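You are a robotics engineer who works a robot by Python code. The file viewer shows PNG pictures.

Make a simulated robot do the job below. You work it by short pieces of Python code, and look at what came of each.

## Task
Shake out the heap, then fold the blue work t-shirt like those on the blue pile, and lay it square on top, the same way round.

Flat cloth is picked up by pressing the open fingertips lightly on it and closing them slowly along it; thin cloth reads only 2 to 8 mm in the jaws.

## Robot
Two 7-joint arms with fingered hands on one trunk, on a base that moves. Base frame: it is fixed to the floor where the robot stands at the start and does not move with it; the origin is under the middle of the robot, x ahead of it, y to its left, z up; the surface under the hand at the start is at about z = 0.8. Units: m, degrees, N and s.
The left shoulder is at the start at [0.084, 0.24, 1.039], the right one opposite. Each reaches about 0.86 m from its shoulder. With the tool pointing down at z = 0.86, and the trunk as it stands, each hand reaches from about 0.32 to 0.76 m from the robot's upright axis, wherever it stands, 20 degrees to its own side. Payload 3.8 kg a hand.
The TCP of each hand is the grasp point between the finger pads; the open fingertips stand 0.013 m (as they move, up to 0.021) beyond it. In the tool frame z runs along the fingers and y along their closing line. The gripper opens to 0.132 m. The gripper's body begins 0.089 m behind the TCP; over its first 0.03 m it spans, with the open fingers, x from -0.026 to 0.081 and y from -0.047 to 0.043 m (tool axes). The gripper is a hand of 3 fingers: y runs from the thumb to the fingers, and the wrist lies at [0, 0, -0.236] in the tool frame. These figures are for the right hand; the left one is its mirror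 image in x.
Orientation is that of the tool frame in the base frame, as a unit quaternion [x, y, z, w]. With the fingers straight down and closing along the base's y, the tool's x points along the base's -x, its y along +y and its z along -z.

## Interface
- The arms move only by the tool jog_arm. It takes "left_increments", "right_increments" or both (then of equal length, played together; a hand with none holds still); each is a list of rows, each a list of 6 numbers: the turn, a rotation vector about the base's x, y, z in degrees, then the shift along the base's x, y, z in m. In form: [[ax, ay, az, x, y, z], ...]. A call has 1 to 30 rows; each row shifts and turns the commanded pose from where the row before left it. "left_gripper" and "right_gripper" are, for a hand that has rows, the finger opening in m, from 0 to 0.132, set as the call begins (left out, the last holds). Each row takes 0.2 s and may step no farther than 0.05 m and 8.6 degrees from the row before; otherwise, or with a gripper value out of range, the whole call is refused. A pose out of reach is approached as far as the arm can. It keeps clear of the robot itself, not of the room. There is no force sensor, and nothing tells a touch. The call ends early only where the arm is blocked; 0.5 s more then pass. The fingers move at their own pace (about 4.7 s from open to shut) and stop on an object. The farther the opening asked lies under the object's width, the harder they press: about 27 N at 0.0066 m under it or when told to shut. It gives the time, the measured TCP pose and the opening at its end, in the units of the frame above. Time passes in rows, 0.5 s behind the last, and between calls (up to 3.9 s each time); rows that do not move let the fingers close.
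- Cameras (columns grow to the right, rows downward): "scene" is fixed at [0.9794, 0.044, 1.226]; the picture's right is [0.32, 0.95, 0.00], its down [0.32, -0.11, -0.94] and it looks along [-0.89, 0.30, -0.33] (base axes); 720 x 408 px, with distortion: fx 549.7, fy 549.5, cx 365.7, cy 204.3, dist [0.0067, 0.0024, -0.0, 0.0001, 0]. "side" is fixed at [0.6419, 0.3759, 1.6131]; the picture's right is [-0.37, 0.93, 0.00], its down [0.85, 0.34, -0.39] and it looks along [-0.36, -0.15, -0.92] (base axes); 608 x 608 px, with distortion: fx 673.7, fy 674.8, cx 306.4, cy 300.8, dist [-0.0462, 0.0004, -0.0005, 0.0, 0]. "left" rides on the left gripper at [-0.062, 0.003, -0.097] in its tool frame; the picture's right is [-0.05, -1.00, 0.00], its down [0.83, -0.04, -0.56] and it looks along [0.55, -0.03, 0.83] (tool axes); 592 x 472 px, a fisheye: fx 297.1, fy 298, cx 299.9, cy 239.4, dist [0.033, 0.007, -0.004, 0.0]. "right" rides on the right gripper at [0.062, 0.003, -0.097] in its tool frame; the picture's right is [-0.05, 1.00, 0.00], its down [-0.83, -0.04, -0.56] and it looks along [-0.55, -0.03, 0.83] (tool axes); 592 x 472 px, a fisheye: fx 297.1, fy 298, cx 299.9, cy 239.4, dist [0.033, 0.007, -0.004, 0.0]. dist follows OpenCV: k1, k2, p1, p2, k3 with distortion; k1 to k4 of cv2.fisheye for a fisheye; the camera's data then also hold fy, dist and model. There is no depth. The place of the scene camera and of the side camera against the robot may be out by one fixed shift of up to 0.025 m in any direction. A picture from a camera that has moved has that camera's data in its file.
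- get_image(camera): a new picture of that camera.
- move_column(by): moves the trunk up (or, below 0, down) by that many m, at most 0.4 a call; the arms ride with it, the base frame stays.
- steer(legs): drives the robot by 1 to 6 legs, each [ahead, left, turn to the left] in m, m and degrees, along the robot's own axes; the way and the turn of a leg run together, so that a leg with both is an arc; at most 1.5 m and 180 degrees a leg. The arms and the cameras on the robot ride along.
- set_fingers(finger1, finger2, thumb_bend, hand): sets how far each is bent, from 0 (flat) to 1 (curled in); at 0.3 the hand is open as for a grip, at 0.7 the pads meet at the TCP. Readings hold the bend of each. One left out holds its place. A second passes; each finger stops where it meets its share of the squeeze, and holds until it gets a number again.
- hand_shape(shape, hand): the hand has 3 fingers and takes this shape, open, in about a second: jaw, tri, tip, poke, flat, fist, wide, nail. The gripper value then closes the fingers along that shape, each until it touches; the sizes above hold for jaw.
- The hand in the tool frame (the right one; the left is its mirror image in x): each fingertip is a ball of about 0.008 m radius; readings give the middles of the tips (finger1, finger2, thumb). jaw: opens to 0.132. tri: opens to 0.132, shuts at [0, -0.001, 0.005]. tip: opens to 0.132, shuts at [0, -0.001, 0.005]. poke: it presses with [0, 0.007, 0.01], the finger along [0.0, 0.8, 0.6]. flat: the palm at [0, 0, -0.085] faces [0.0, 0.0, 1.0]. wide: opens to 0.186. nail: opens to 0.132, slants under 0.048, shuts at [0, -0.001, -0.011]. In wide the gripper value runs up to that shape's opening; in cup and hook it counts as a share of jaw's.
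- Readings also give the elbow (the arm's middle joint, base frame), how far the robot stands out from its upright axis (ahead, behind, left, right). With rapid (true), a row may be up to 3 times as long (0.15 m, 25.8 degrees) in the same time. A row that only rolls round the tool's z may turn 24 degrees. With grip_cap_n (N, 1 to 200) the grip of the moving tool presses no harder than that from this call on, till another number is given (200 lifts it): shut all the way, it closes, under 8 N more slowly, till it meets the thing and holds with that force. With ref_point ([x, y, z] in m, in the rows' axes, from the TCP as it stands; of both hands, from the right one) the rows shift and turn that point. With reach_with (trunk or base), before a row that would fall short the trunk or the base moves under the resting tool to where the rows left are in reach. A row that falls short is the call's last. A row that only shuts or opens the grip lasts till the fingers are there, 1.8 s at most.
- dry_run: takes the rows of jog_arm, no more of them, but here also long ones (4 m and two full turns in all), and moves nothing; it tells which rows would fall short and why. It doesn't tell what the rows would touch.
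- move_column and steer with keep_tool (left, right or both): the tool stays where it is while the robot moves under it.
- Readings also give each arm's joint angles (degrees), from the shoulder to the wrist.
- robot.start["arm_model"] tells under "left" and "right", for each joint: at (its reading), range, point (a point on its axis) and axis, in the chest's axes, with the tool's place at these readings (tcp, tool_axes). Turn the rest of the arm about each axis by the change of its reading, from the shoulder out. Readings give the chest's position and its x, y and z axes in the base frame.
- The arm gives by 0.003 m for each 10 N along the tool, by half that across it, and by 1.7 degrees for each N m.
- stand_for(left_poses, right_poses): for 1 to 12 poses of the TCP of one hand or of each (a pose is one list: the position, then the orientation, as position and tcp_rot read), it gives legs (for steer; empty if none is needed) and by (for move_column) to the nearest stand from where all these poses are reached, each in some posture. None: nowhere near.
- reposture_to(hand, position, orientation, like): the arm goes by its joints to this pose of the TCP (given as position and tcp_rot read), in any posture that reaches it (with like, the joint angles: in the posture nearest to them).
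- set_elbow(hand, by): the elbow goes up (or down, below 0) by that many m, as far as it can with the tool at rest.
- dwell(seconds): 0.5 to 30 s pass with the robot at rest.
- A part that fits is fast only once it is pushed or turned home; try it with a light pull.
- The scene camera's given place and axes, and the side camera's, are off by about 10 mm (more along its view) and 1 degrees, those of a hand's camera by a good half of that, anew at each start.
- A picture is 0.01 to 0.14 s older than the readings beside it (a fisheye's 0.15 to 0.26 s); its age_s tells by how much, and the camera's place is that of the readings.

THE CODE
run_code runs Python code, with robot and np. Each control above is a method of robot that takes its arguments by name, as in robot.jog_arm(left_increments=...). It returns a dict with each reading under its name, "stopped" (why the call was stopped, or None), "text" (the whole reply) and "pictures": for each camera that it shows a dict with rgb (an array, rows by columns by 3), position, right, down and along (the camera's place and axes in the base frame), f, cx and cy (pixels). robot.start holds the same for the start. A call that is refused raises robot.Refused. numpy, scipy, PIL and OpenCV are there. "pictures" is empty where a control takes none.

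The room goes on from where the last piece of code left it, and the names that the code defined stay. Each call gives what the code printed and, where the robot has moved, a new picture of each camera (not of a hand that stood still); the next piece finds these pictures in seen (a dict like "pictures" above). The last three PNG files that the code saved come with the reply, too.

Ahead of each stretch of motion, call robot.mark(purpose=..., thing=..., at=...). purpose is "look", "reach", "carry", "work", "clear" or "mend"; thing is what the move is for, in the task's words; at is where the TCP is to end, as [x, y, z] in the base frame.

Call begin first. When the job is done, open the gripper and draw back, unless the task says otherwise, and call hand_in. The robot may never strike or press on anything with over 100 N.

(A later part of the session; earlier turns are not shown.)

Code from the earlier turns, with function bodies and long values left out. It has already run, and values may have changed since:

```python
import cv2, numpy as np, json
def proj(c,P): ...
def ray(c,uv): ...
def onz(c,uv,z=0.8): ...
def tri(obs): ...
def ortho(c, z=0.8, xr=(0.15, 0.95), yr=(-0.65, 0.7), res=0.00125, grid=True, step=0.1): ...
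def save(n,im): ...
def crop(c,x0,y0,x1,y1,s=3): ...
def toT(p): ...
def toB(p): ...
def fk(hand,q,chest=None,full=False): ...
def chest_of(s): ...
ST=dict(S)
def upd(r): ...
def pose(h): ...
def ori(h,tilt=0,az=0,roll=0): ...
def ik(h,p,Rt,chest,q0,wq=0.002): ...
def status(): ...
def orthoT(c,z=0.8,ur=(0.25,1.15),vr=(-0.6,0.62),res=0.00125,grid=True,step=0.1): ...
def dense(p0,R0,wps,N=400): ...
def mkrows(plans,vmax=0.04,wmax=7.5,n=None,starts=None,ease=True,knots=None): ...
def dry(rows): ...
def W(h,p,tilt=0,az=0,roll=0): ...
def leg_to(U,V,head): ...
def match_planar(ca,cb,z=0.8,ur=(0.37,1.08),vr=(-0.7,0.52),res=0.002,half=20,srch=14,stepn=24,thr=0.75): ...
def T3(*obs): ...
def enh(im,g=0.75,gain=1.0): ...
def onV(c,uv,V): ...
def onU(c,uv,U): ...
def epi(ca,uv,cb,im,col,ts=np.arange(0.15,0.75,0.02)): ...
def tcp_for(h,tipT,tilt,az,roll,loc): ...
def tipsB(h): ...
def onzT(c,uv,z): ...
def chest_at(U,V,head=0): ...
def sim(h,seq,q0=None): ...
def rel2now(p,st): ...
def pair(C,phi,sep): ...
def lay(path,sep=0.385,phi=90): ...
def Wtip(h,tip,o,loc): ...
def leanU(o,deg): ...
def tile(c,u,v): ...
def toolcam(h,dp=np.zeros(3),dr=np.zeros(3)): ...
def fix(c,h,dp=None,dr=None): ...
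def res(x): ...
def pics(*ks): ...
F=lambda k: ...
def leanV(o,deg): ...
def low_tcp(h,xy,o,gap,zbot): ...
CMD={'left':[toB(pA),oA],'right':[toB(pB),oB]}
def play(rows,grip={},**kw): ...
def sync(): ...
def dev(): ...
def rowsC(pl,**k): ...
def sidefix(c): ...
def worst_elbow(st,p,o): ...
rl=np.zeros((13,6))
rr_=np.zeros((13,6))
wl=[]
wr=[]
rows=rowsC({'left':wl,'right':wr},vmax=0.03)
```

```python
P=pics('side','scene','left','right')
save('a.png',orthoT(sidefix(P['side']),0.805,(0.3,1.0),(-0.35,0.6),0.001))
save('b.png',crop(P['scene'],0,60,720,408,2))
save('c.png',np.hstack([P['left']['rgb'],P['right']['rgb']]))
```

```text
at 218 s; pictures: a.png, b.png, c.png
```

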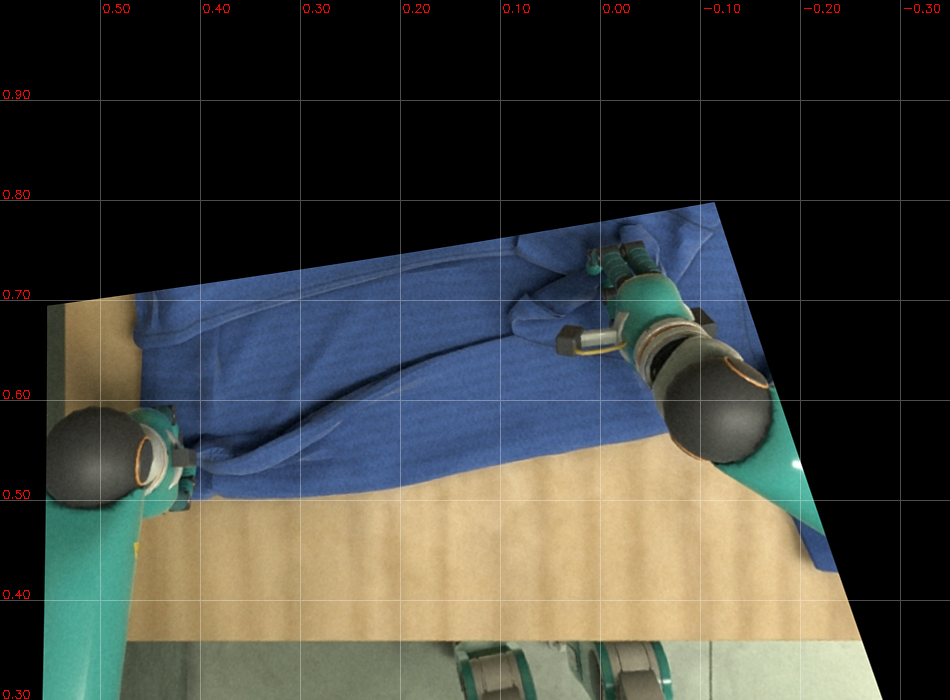

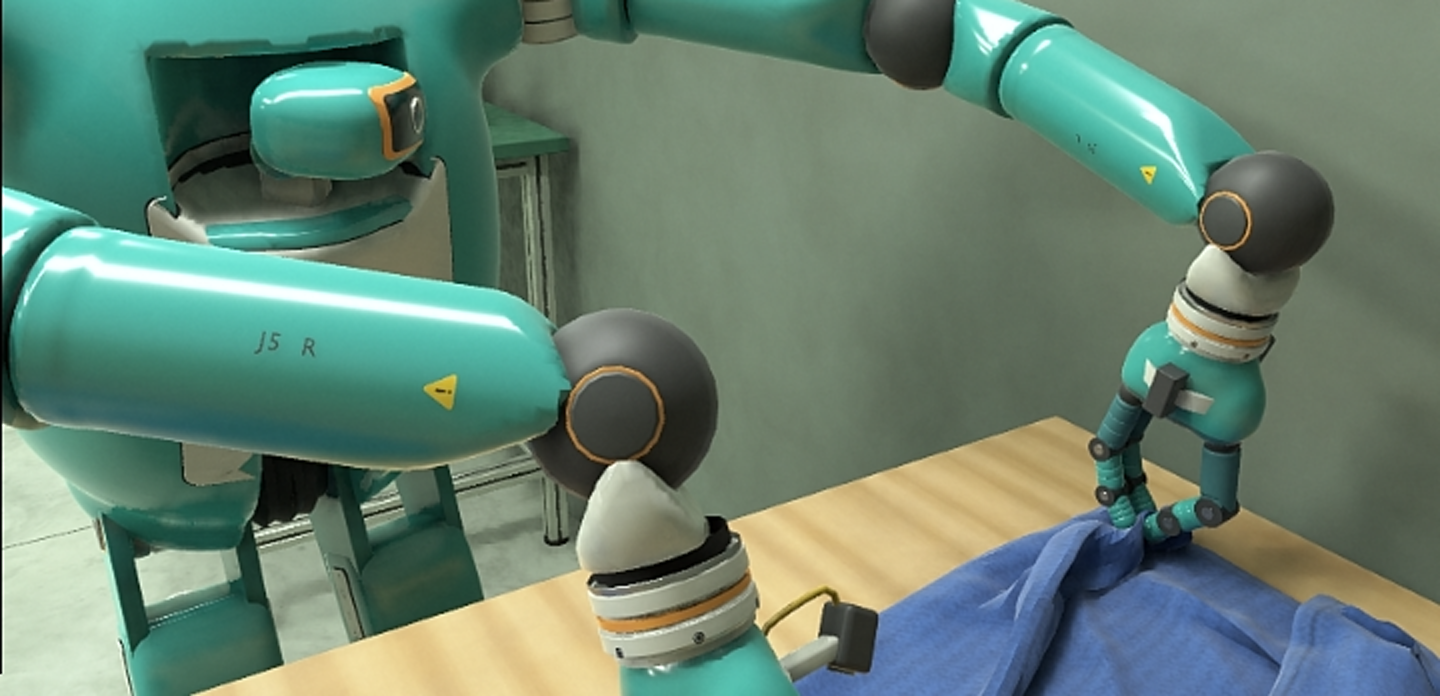

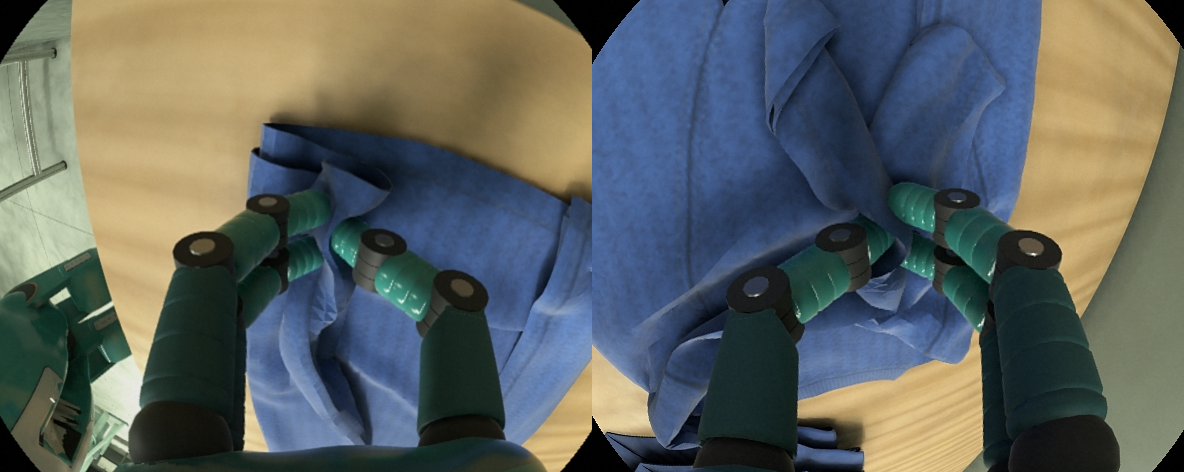

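```python
save('a.png',enh(crop(P['left'],200,90,480,400,3)))
save('b.png',enh(crop(P['right'],20,0,480,472,2)))
save('c.png',enh(crop(P['scene'],440,260,720,408,5)))
```

```text
at 218 s; pictures: a.png, b.png, c.png
```

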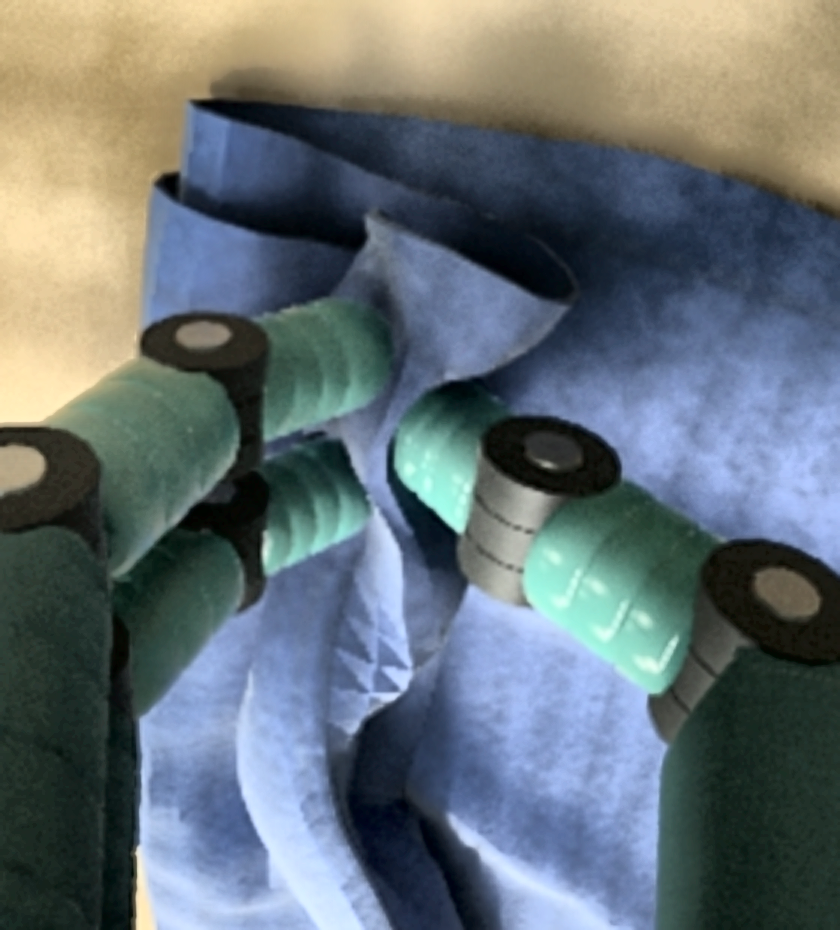

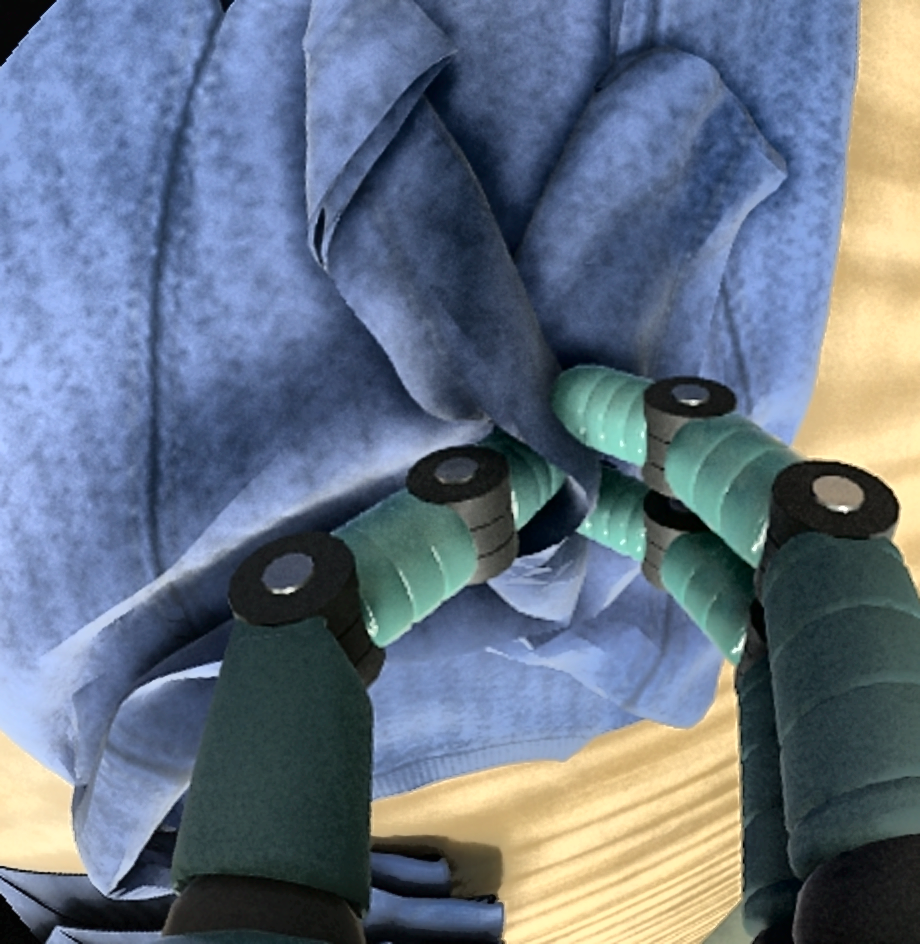

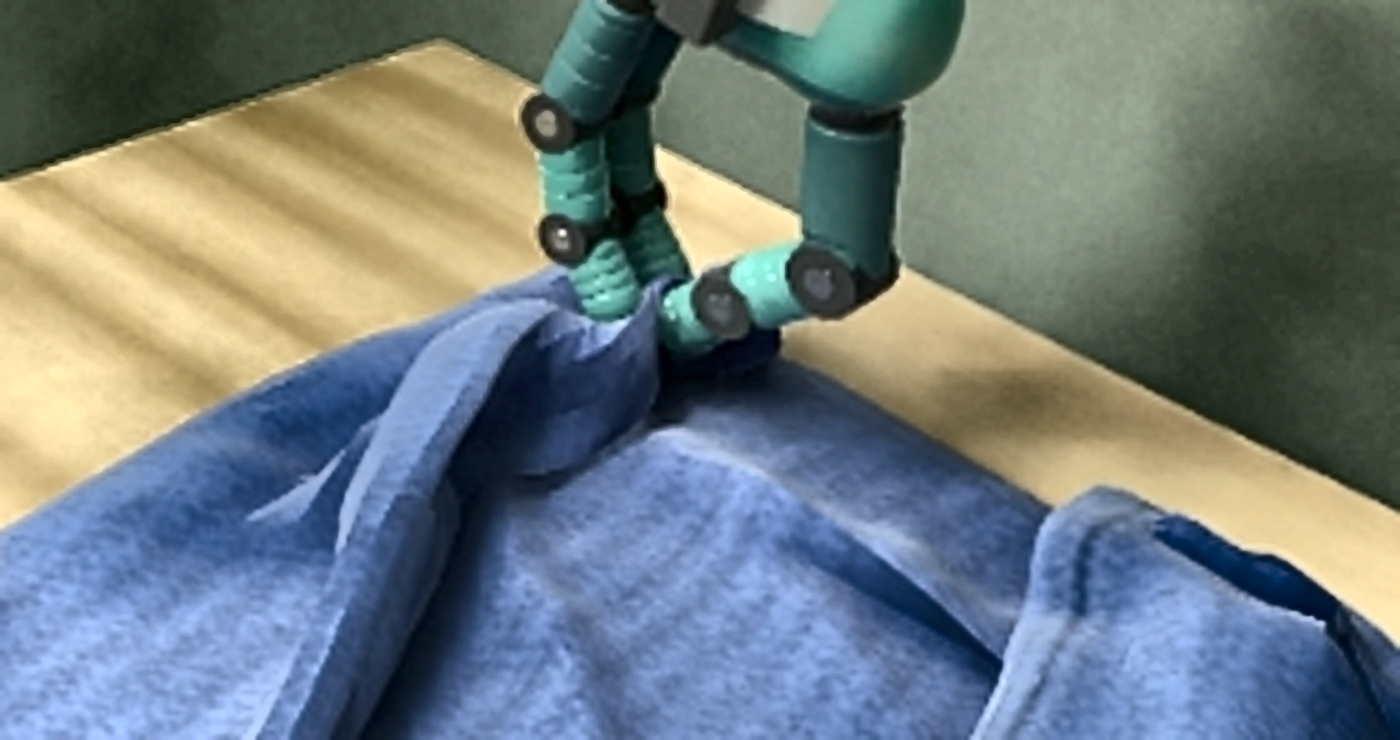

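```python
save('a.png',cv2.resize(P['side']['rgb'],None,fx=1.6,fy=1.6,interpolation=cv2.INTER_CUBIC))
save('b.png',crop(P['scene'],0,0,720,408,2))
save('c.png',orthoT(sidefix(P['side']),0.1,(-0.5,0.6),(-0.6,0.7),0.0015))
```

```text
at 218 s; pictures: a.png, b.png, c.png
```

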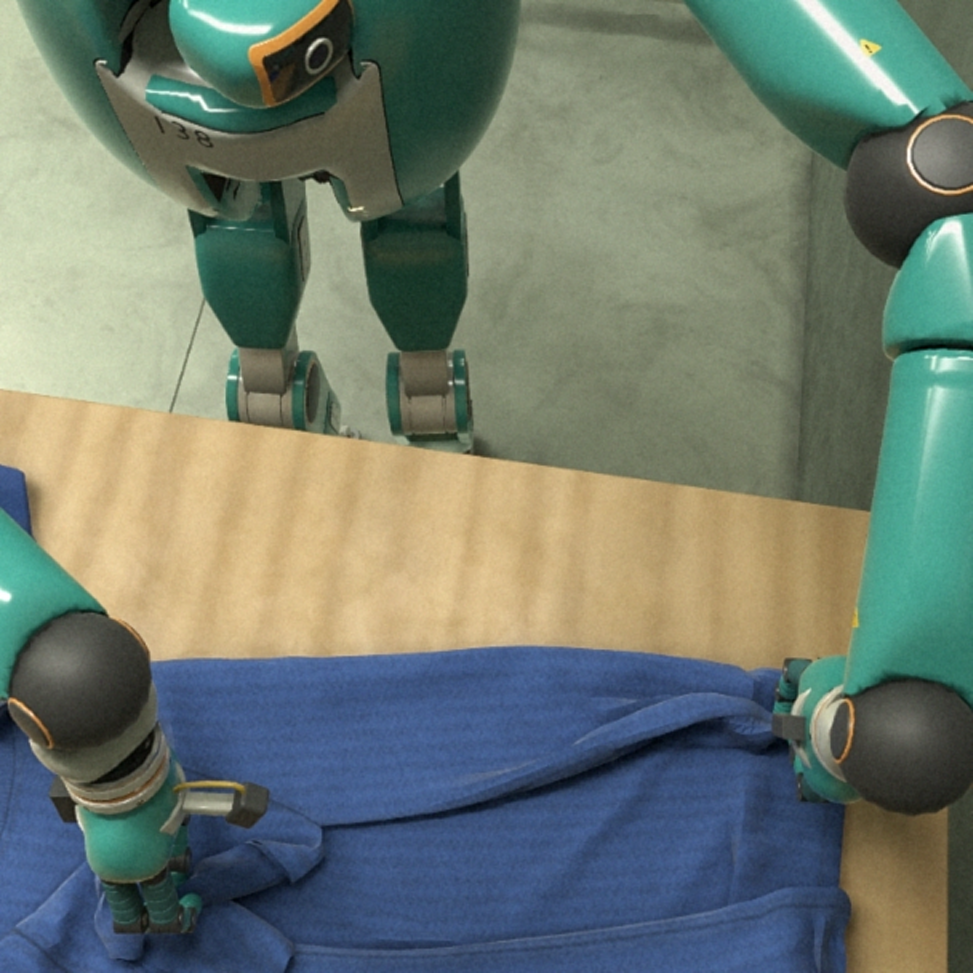

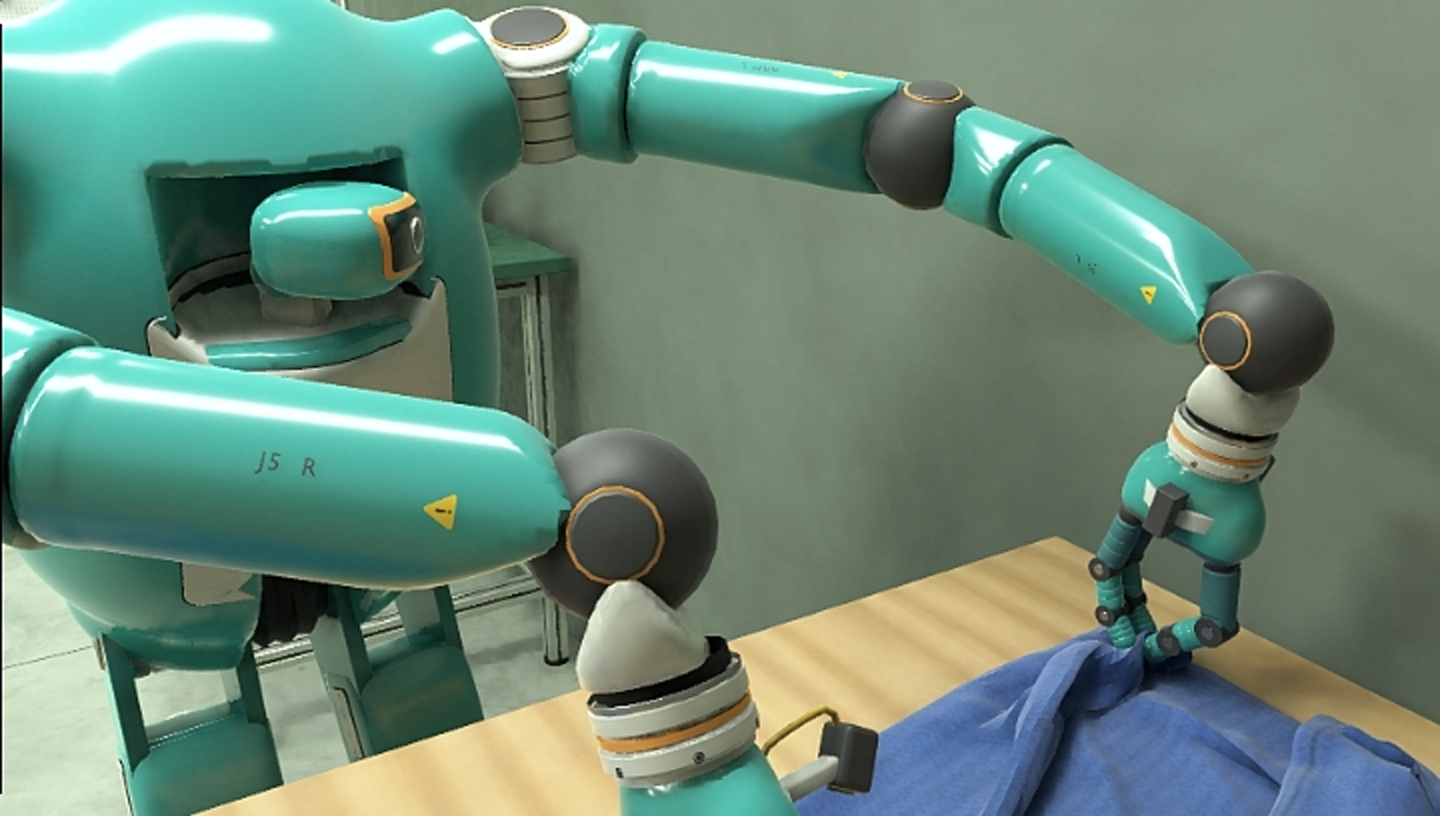

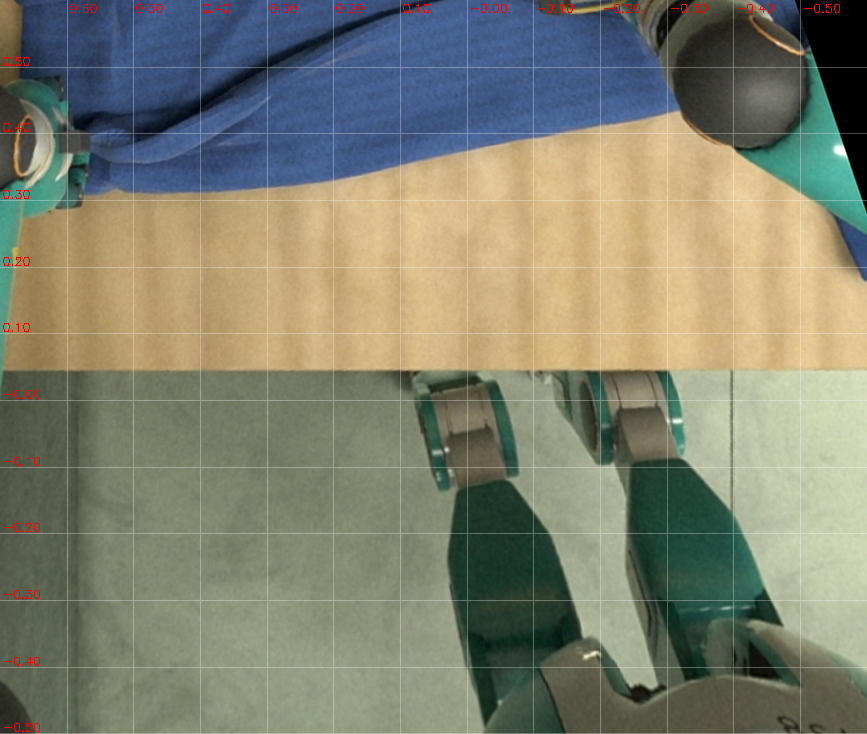

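```python
S=sidefix(P['side']); C=P['scene']
def sc(u,v): return (u+3,v-11)
T3((S,(198,32.5)),(C,sc(208.5,118.5)))
T3((S,(333/1.6,88/1.6)),(C,sc(408/2,326/2)))
T3((S,(148/1.6,92/1.6)),(C,sc(205/2,348/2)))
T3((S,(372/1.6,63/1.6)),(C,sc(437/2,283/2)))
T3((S,(102/1.6,62/1.6)),(C,sc(155/2,320/2)))
T3((S,(215/1.6,208/1.6)),(C,sc(215/2,604/2)))
```

```text
[0.2352 0.0343 1.1029] [0.0004 0.0004]
[0.2042 0.0299 1.0369] [0.0017 0.0017]
[ 0.2265 -0.0995  1.0419] [0.0034 0.0034]
[0.1995 0.0571 1.0623] [0.001 0.001]
[ 0.2247 -0.1251  1.0634] [0.0022 0.0022]
[ 0.1727 -0.1142  0.8408] [0.004 0.004]
at 218 s; pictures: none, as the robot has not moved
```

```python
def segd(a0,a1,b0,b1):
    s=np.linspace(0,1,21)[:,None]; A=a0+(a1-a0)*s; B=b0+(b1-b0)*s
    return np.linalg.norm(A[:,None]-B[None],axis=2).min()
def both(st,pl,ol,pr,orr,ql=None,qr=None,verbose=True):
    ch=chest_at(*st); out={}
    for h,p,o,q in(('left',pl,ol,ql),('right',pr,orr,qr)):
        q=np.array(q if q is not None else ST[h+'_joint angles'])
        q,e,el=ik(h,toB(p),o,ch,q,wq=0.004)
        pp,RR,pts,_=fk(h,q,ch,True); out[h]=(q,e,toT(pts[1]),toT(pts[3]),toT(pts[5]),toT(pp))
    L,Rr=out['left'],out['right']
    d=min(segd(L[i],L[i+1],Rr[j],Rr[j+1]) for i in(2,3) for j in(2,3))
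    if verbose:
        print(st,'gap',round(d,3),'worst',worst_elbow(st,pl,ol))
        for h in out: q,e,s,el,w,p=out[h]; print('  ',h,q.round(0),'err',round(e,3),'reach',round(np.linalg.norm(w-s),3),'elb',el.round(2))
    return out['left'][0],out['right'][0]
for st in [(0.13,0.15,35),(0.13,0.12,45),(0.13,0.18,40),(0.13,0.1,55)]:
    both(st,[0.545,0.425,0.815],ori('left',8,0,180),[0.70,0.43,0.815],ori('right',8,0,0))
```

```text
(0.13, 0.15, 35) gap 0.139 worst (np.float64(0.514), np.float64(0.571))
   left [  78.   25.  -70.   80. -113.   79.  125.] err 0.0 reach 0.512 elb [0.25 0.57 1.08]
   right [ 81.  18. -59.  40.  61. -82. 161.] err 0.0 reach 0.603 elb [0.54 0.16 1.09]
(0.13, 0.12, 45) gap 0.147 worst (np.float64(0.557), np.float64(0.508))
   left [  85.   15.  -76.   65. -106.   74.  113.] err 0.0 reach 0.554 elb [0.23 0.51 1.1 ]
   right [ 75.  29. -55.  51.  59. -85. 168.] err 0.0 reach 0.585 elb [0.58 0.15 1.08]
(0.13, 0.18, 40) gap 0.148 worst (np.float64(0.53), np.float64(0.569))
   left [  81.   16.  -72.   75. -113.   79.  124.] err 0.0 reach 0.527 elb [0.25 0.57 1.08]
   right [ 71.  32. -52.  62.  57. -88. 169.] err 0.0 reach 0.561 elb [0.58 0.14 1.06]
(0.13, 0.1, 55) gap 0.15 worst (np.float64(0.598), np.float64(0.432))
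   left [ 92.   1. -80.  46. -97.  70.  99.] err 0.0 reach 0.594 elb [0.22 0.44 1.11]
   right [ 65.  38. -41.  62.  52. -91. 172.] err 0.0 reach 0.561 elb [0.6  0.14 1.05]
at 218 s; pictures: none, as the robot has not moved
```

```python
oL=CMD['left'][1]; oR=CMD['right'][1]
pl={'left':[(toB([0.556,0.425,0.834]),oL),(toB([0.578,0.426,0.842]),oL),(toB([0.585,0.42,0.885]),ori('left',-5,0,110)),(toB([0.555,0.40,0.93]),ori('left',8,0,180))],
    'right':[(toB([0.742,0.005,0.838]),oR),(toB([0.757,0.007,0.848]),oR),(toB([0.755,-0.01,0.89]),ori('right',22,5,100)),(toB([0.72,-0.12,0.95]),ori('right',12,-30,175))]}
rows=rowsC(pl,vmax=0.03,wmax=8,knots=[2,2,3,9])
rows={h:np.vstack([np.zeros((3,6)),v]) for h,v in rows.items()}
if dry(rows):
    robot.mark(purpose='clear',thing='blue work t-shirt',at=toB([0.555,0.40,0.93]).tolist())
    play(rows,grip={'left':0.045,'right':0.045}); status()
    P=pics('side','scene','left','right')
    save('a.png',orthoT(sidefix(P['side']),0.805,(0.3,1.0),(-0.35,0.6),0.001))
```

```text
dry 21 rows: every row is in reach
left T [0.5544 0.3998 0.9298] z [ 0.13 -0.   -0.99] y [ 0. -1.  0.] grip 0.0451 q [84.3, 77.4, -79.7, 85.4, -84.4, 71.4, 108.5] elb [0.235 0.462 1.218]
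right T [ 0.7191 -0.1206  0.9505] z [ 0.18 -0.11 -0.98] y [0.57 0.82 0.02] grip 0.0456 q [93.3, 35.9, -71.1, 60.5, 76.7, -88.3, -3.2] elb [ 0.468 -0.31   1.182]
t 223.7 base T [ 0.076 -0.059] 8.0 chest [ 0.069 -0.062  1.175] [ 0.92  0.35 -0.17] [-0.471, 0.011] stopped None
at 224 s; pictures: scene, right, left, side, a.png
```

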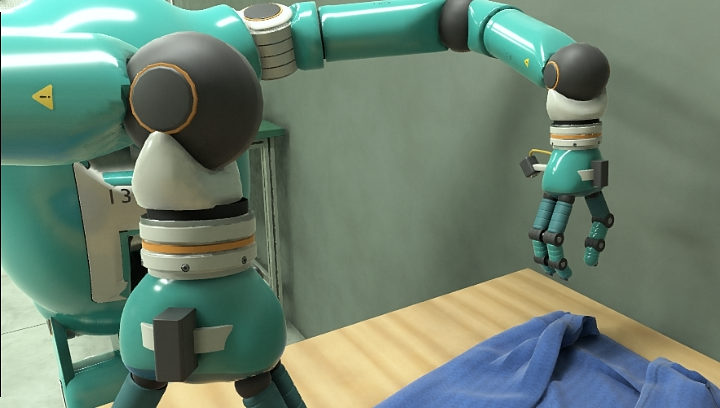

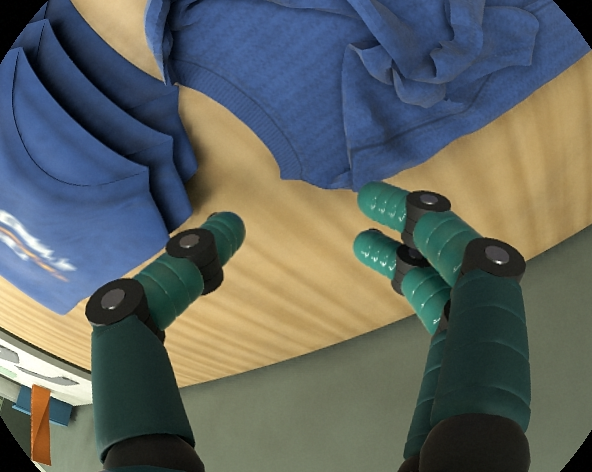

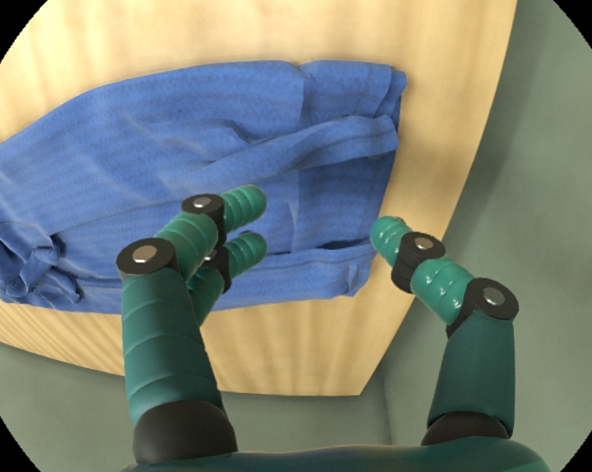

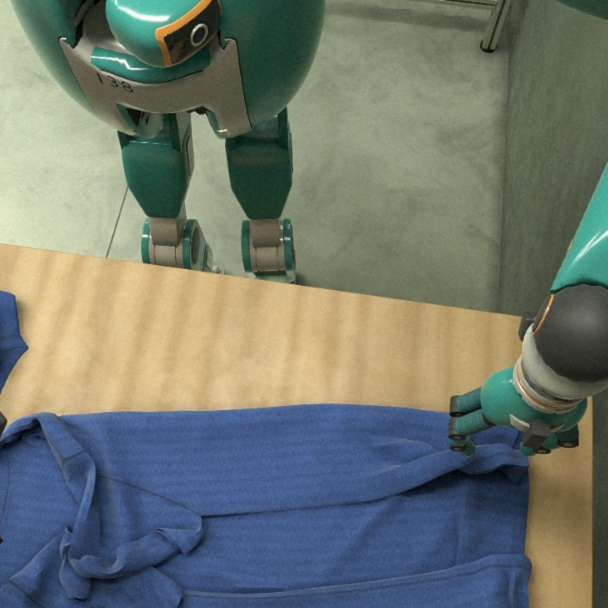

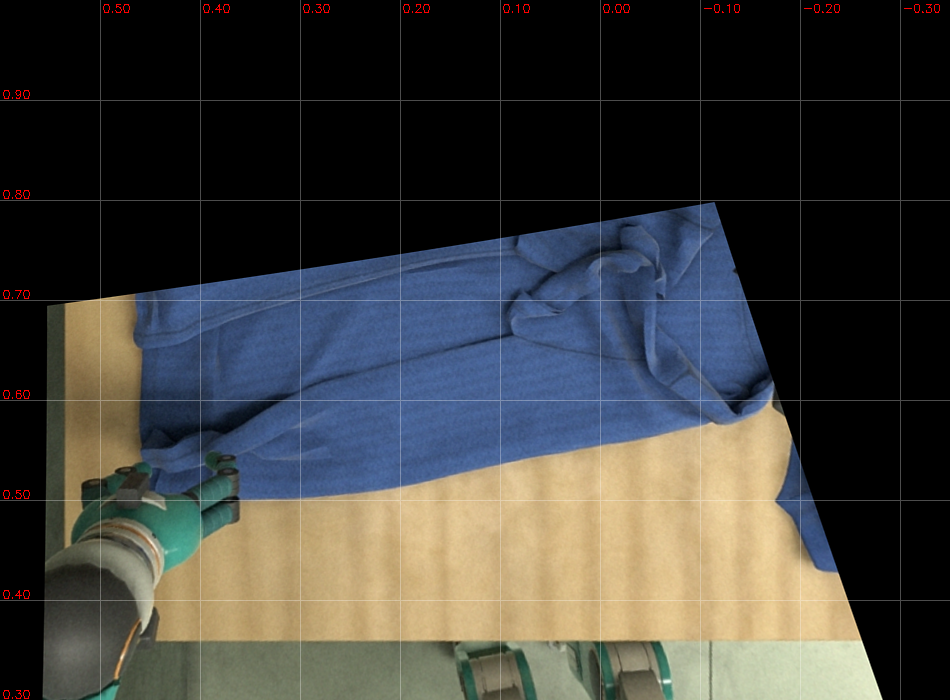

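```python
save('a.png',enh(orthoT(P['right'],0.803,(0.4,0.95),(-0.45,0.2),0.0007,step=0.05)))
save('b.png',enh(orthoT(P['left'],0.805,(0.42,0.88),(0.0,0.56),0.0006,step=0.05)))
save('c.png',enh(crop(P['side'],0,380,608,608,2.4)))
P1=P
```

```text
at 224 s; pictures: a.png, b.png, c.png
```

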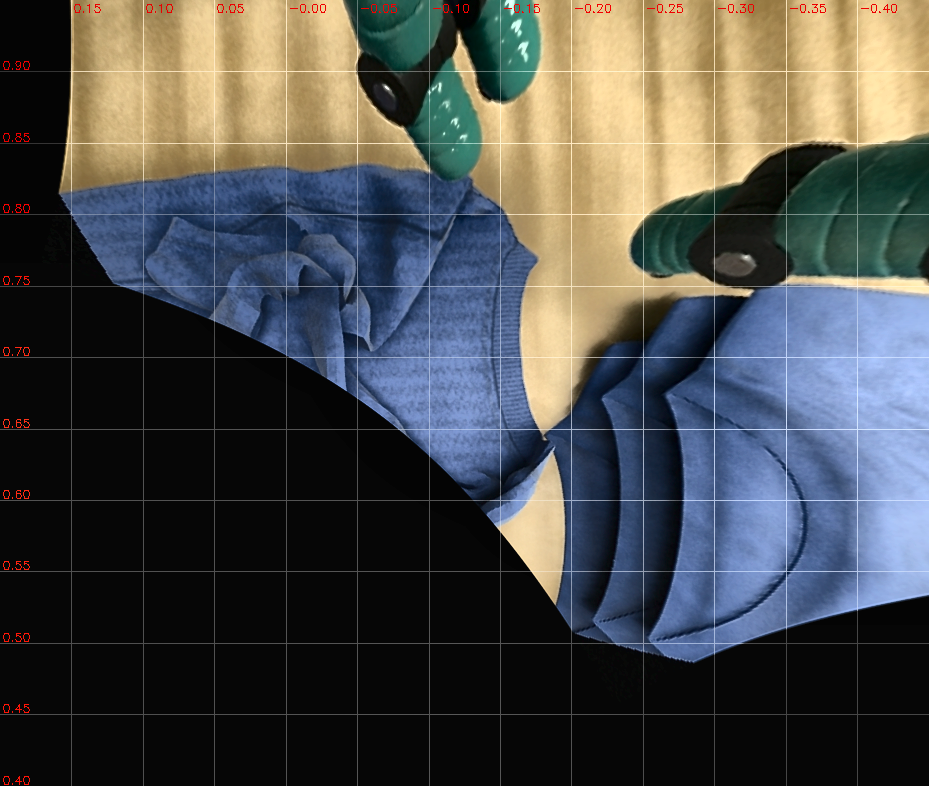

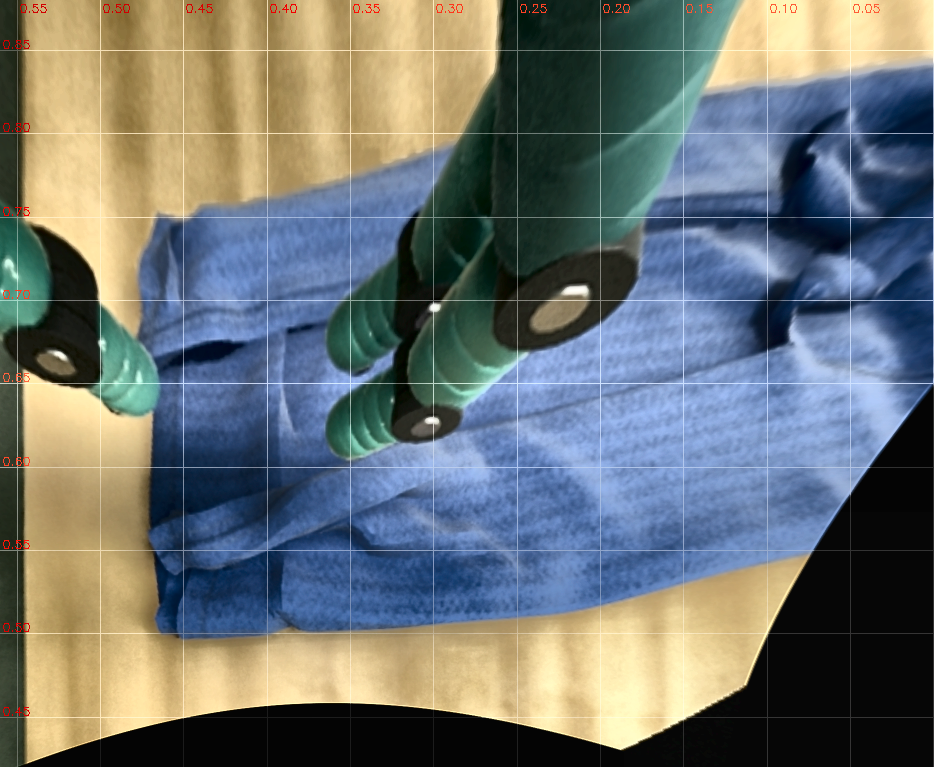

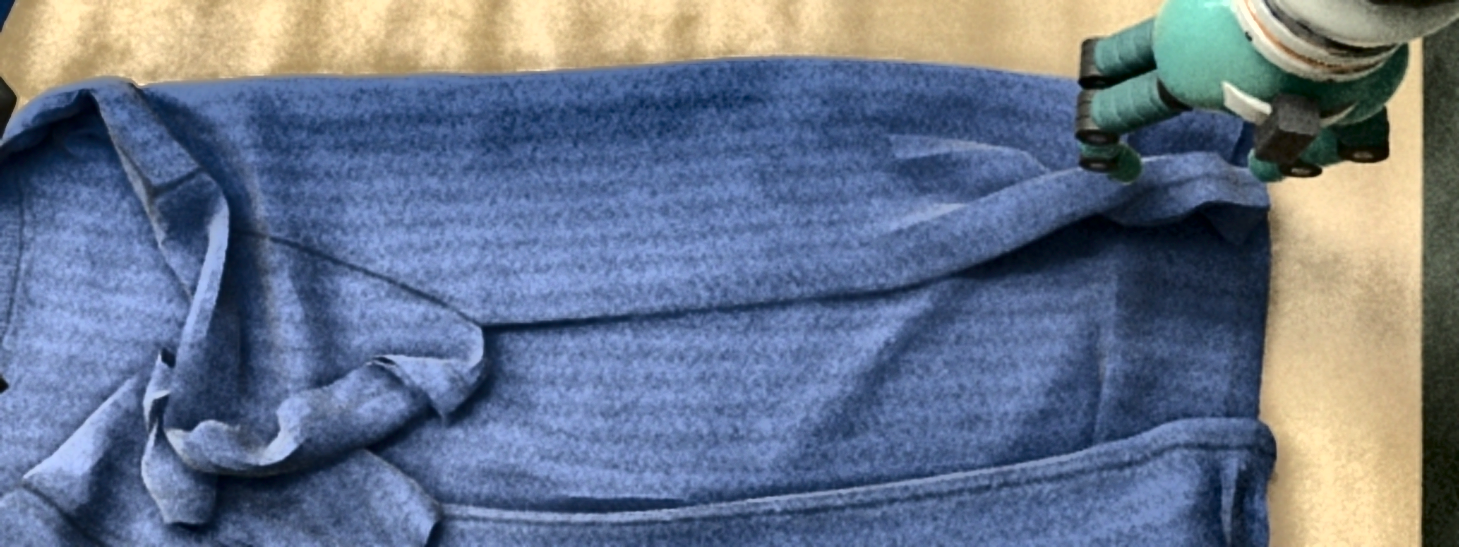

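```python
status()
P=pics('side','scene','left','right')
save('a.png',enh(crop(P['scene'],440,260,720,408,5)))
save('b.png',enh(crop(P['left'],200,40,440,320,4)))
save('c.png',enh(crop(P['side'],380,390,560,608,4)))
```

```text
left T [0.5544 0.3998 0.9298] z [ 0.13 -0.   -0.99] y [ 0. -1.  0.] grip 0.0451 q [84.3, 77.4, -79.7, 85.4, -84.4, 71.4, 108.5] elb [0.235 0.462 1.218]
right T [ 0.7191 -0.1206  0.9505] z [ 0.18 -0.11 -0.98] y [0.57 0.82 0.02] grip 0.0456 q [93.3, 35.9, -71.1, 60.5, 76.7, -88.3, -3.2] elb [ 0.468 -0.31   1.182]
t 223.7 base T [ 0.076 -0.059] 8.0 chest [ 0.069 -0.062  1.175] [ 0.92  0.35 -0.17] [-0.471, 0.011] stopped None
at 224 s; pictures: a.png, b.png, c.png
```

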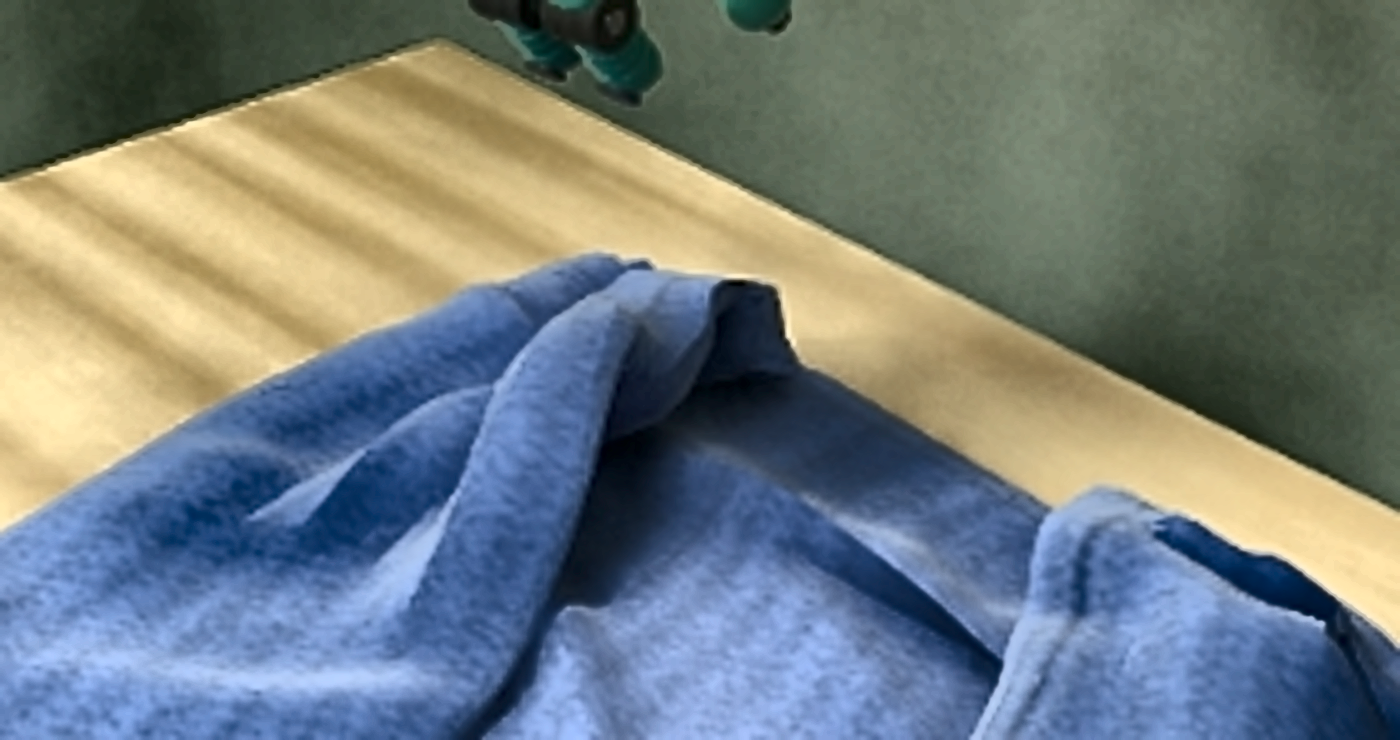

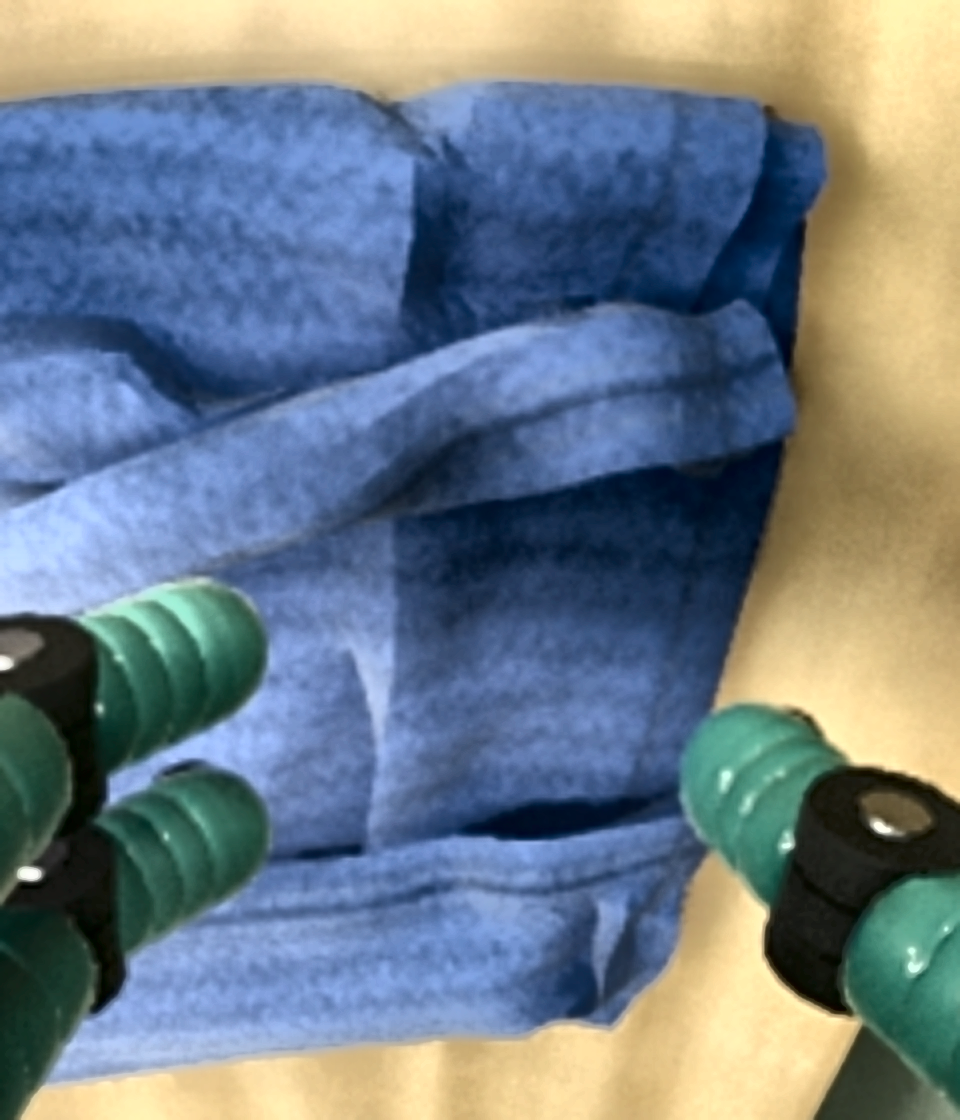

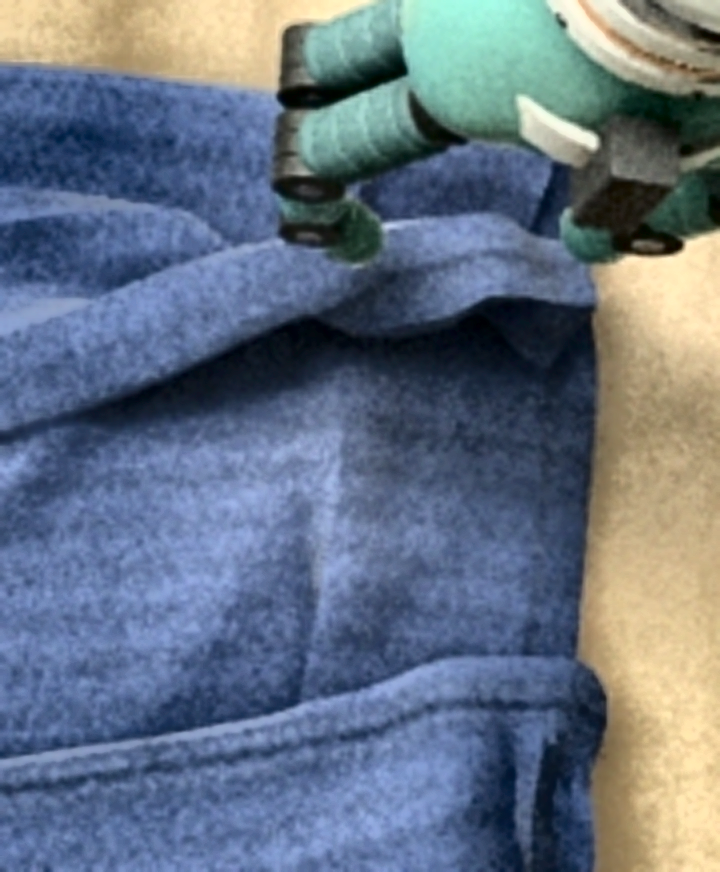

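```python
st=(0.135,0.11,47)
both(st,[0.554,0.40,0.93],ori('left',8,0,180),[0.719,-0.12,0.95],ori('right',12,-30,175))
both(st,[0.525,0.408,0.815],ori('left',4,0,180),[0.712,0.418,0.815],ori('right',6,0,180))
leg=leg_to(*st); print(leg)
robot.mark(purpose='reach',thing='hem of the blue work t-shirt',at=toB([0.712,0.418,0.81]).tolist())
r=upd(robot.steer(legs=[leg],keep_tool='both')); sync(); status()
```

```text
(0.135, 0.11, 47) gap 0.465 worst (np.float64(0.55), np.float64(0.494))
   left [103.  18. -81.  69. -89.  76. 116.] err 0.0 reach 0.544 elb [0.24 0.5  1.2 ]
   right [ 83. 132. -98. 123.  89. -64.   2.] err 0.0 reach 0.351 elb [ 0.48 -0.29  1.3 ]
(0.135, 0.11, 47) gap 0.169 worst (np.float64(0.554), np.float64(0.494))
   left [ 92.  15. -86.  67. -95.  71. 114.] err 0.0 reach 0.551 elb [0.23 0.5  1.13]
   right [ 81.  36. -72.  52.  77. -78. -10.] err 0.0 reach 0.584 elb [0.6  0.14 1.11]
[0.13029483811055642, 0.12299926009996015, 39.0]
left T [0.5559 0.3997 0.9298] z [ 0.14 -0.   -0.99] y [-0. -1. -0.] grip 0.0451 q [101.1, 17.4, -79.6, 68.5, -90.3, 76.9, 114.9] elb [0.241 0.496 1.192]
right T [ 0.7198 -0.1205  0.9506] z [ 0.19 -0.1  -0.98] y [0.57 0.82 0.02] grip 0.0456 q [60.0, 131.7, -80.5, 122.7, 94.1, -55.0, 2.1] elb [ 0.489 -0.27   1.337]
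t 229.7 base T [0.135 0.107] 46.7 chest [0.13  0.1   1.175] [ 0.49  0.85 -0.17] [-0.471, 0.011] stopped None
at 230 s; pictures: scene, side
```

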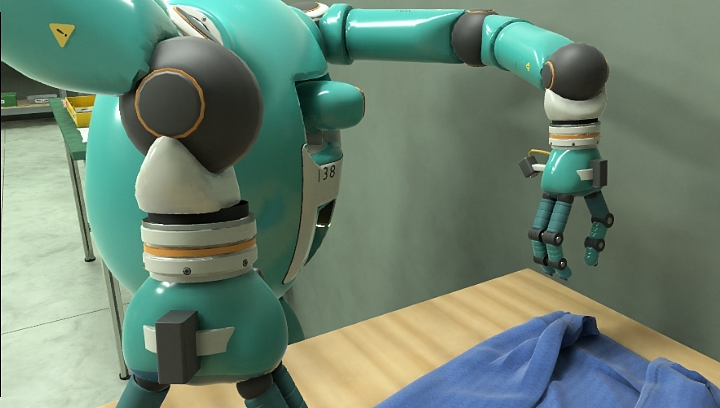

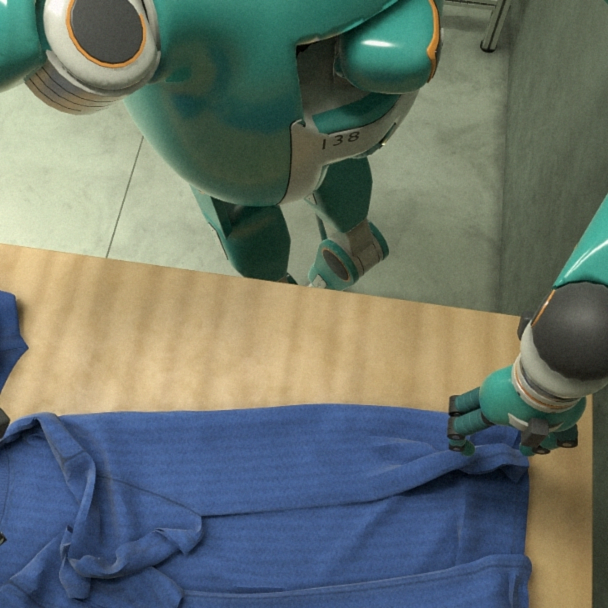

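```python
oL=ori('left',1,5,180); oR=ori('right',3,5,180)
pl={'left':[(toB([0.54,0.404,0.90]),oL),(toB([0.522,0.408,0.86]),oL)],
    'right':[(toB([0.725,0.22,0.92]),ori('right',8,0,175)),(toB([0.712,0.418,0.86]),oR)]}
rows=rowsC(pl,vmax=0.045)
if dry(rows):
    robot.mark(purpose='reach',thing='hem of the blue work t-shirt',at=toB([0.712,0.418,0.86]).tolist())
    play(rows); status()
    P=pics('side','scene','left','right')
    def mark_tips(h,c,z,ur,vr,res):
        im=enh(orthoT(c,z,ur,vr,res,step=0.02))
        for t in tipsB(h):
            t=toT(t); cv2.circle(im,(int((vr[1]-t[1])/res),int((ur[1]-t[0])/res)),int(0.008/res),(255,255,0),1)
        return im
    save('a.png',np.hstack([mark_tips('left',P['left'],0.81,(0.44,0.64),(0.32,0.52),0.0003),mark_tips('right',P['right'],0.805,(0.62,0.82),(0.32,0.52),0.0003)]))
```

```text
dry 15 rows: every row is in reach
left T [0.5219 0.4082 0.8599] z [ 0.02  0.   -1.  ] y [ 0.09 -1.    0.  ] grip 0.0451 q [95.8, 15.9, -83.8, 66.5, -90.6, 77.5, 118.2] elb [0.238 0.495 1.157]
right T [0.7123 0.4183 0.8596] z [ 0.05  0.   -1.  ] y [-0.09  1.   -0.  ] grip 0.0456 q [83.7, 36.4, -68.7, 49.9, 80.3, -82.9, -17.9] elb [0.604 0.137 1.132]
t 233.2 base T [0.135 0.107] 46.7 chest [0.13  0.1   1.175] [ 0.49  0.85 -0.17] [-0.471, 0.011] stopped None
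at 233 s; pictures: scene, right, left, side, a.png
```

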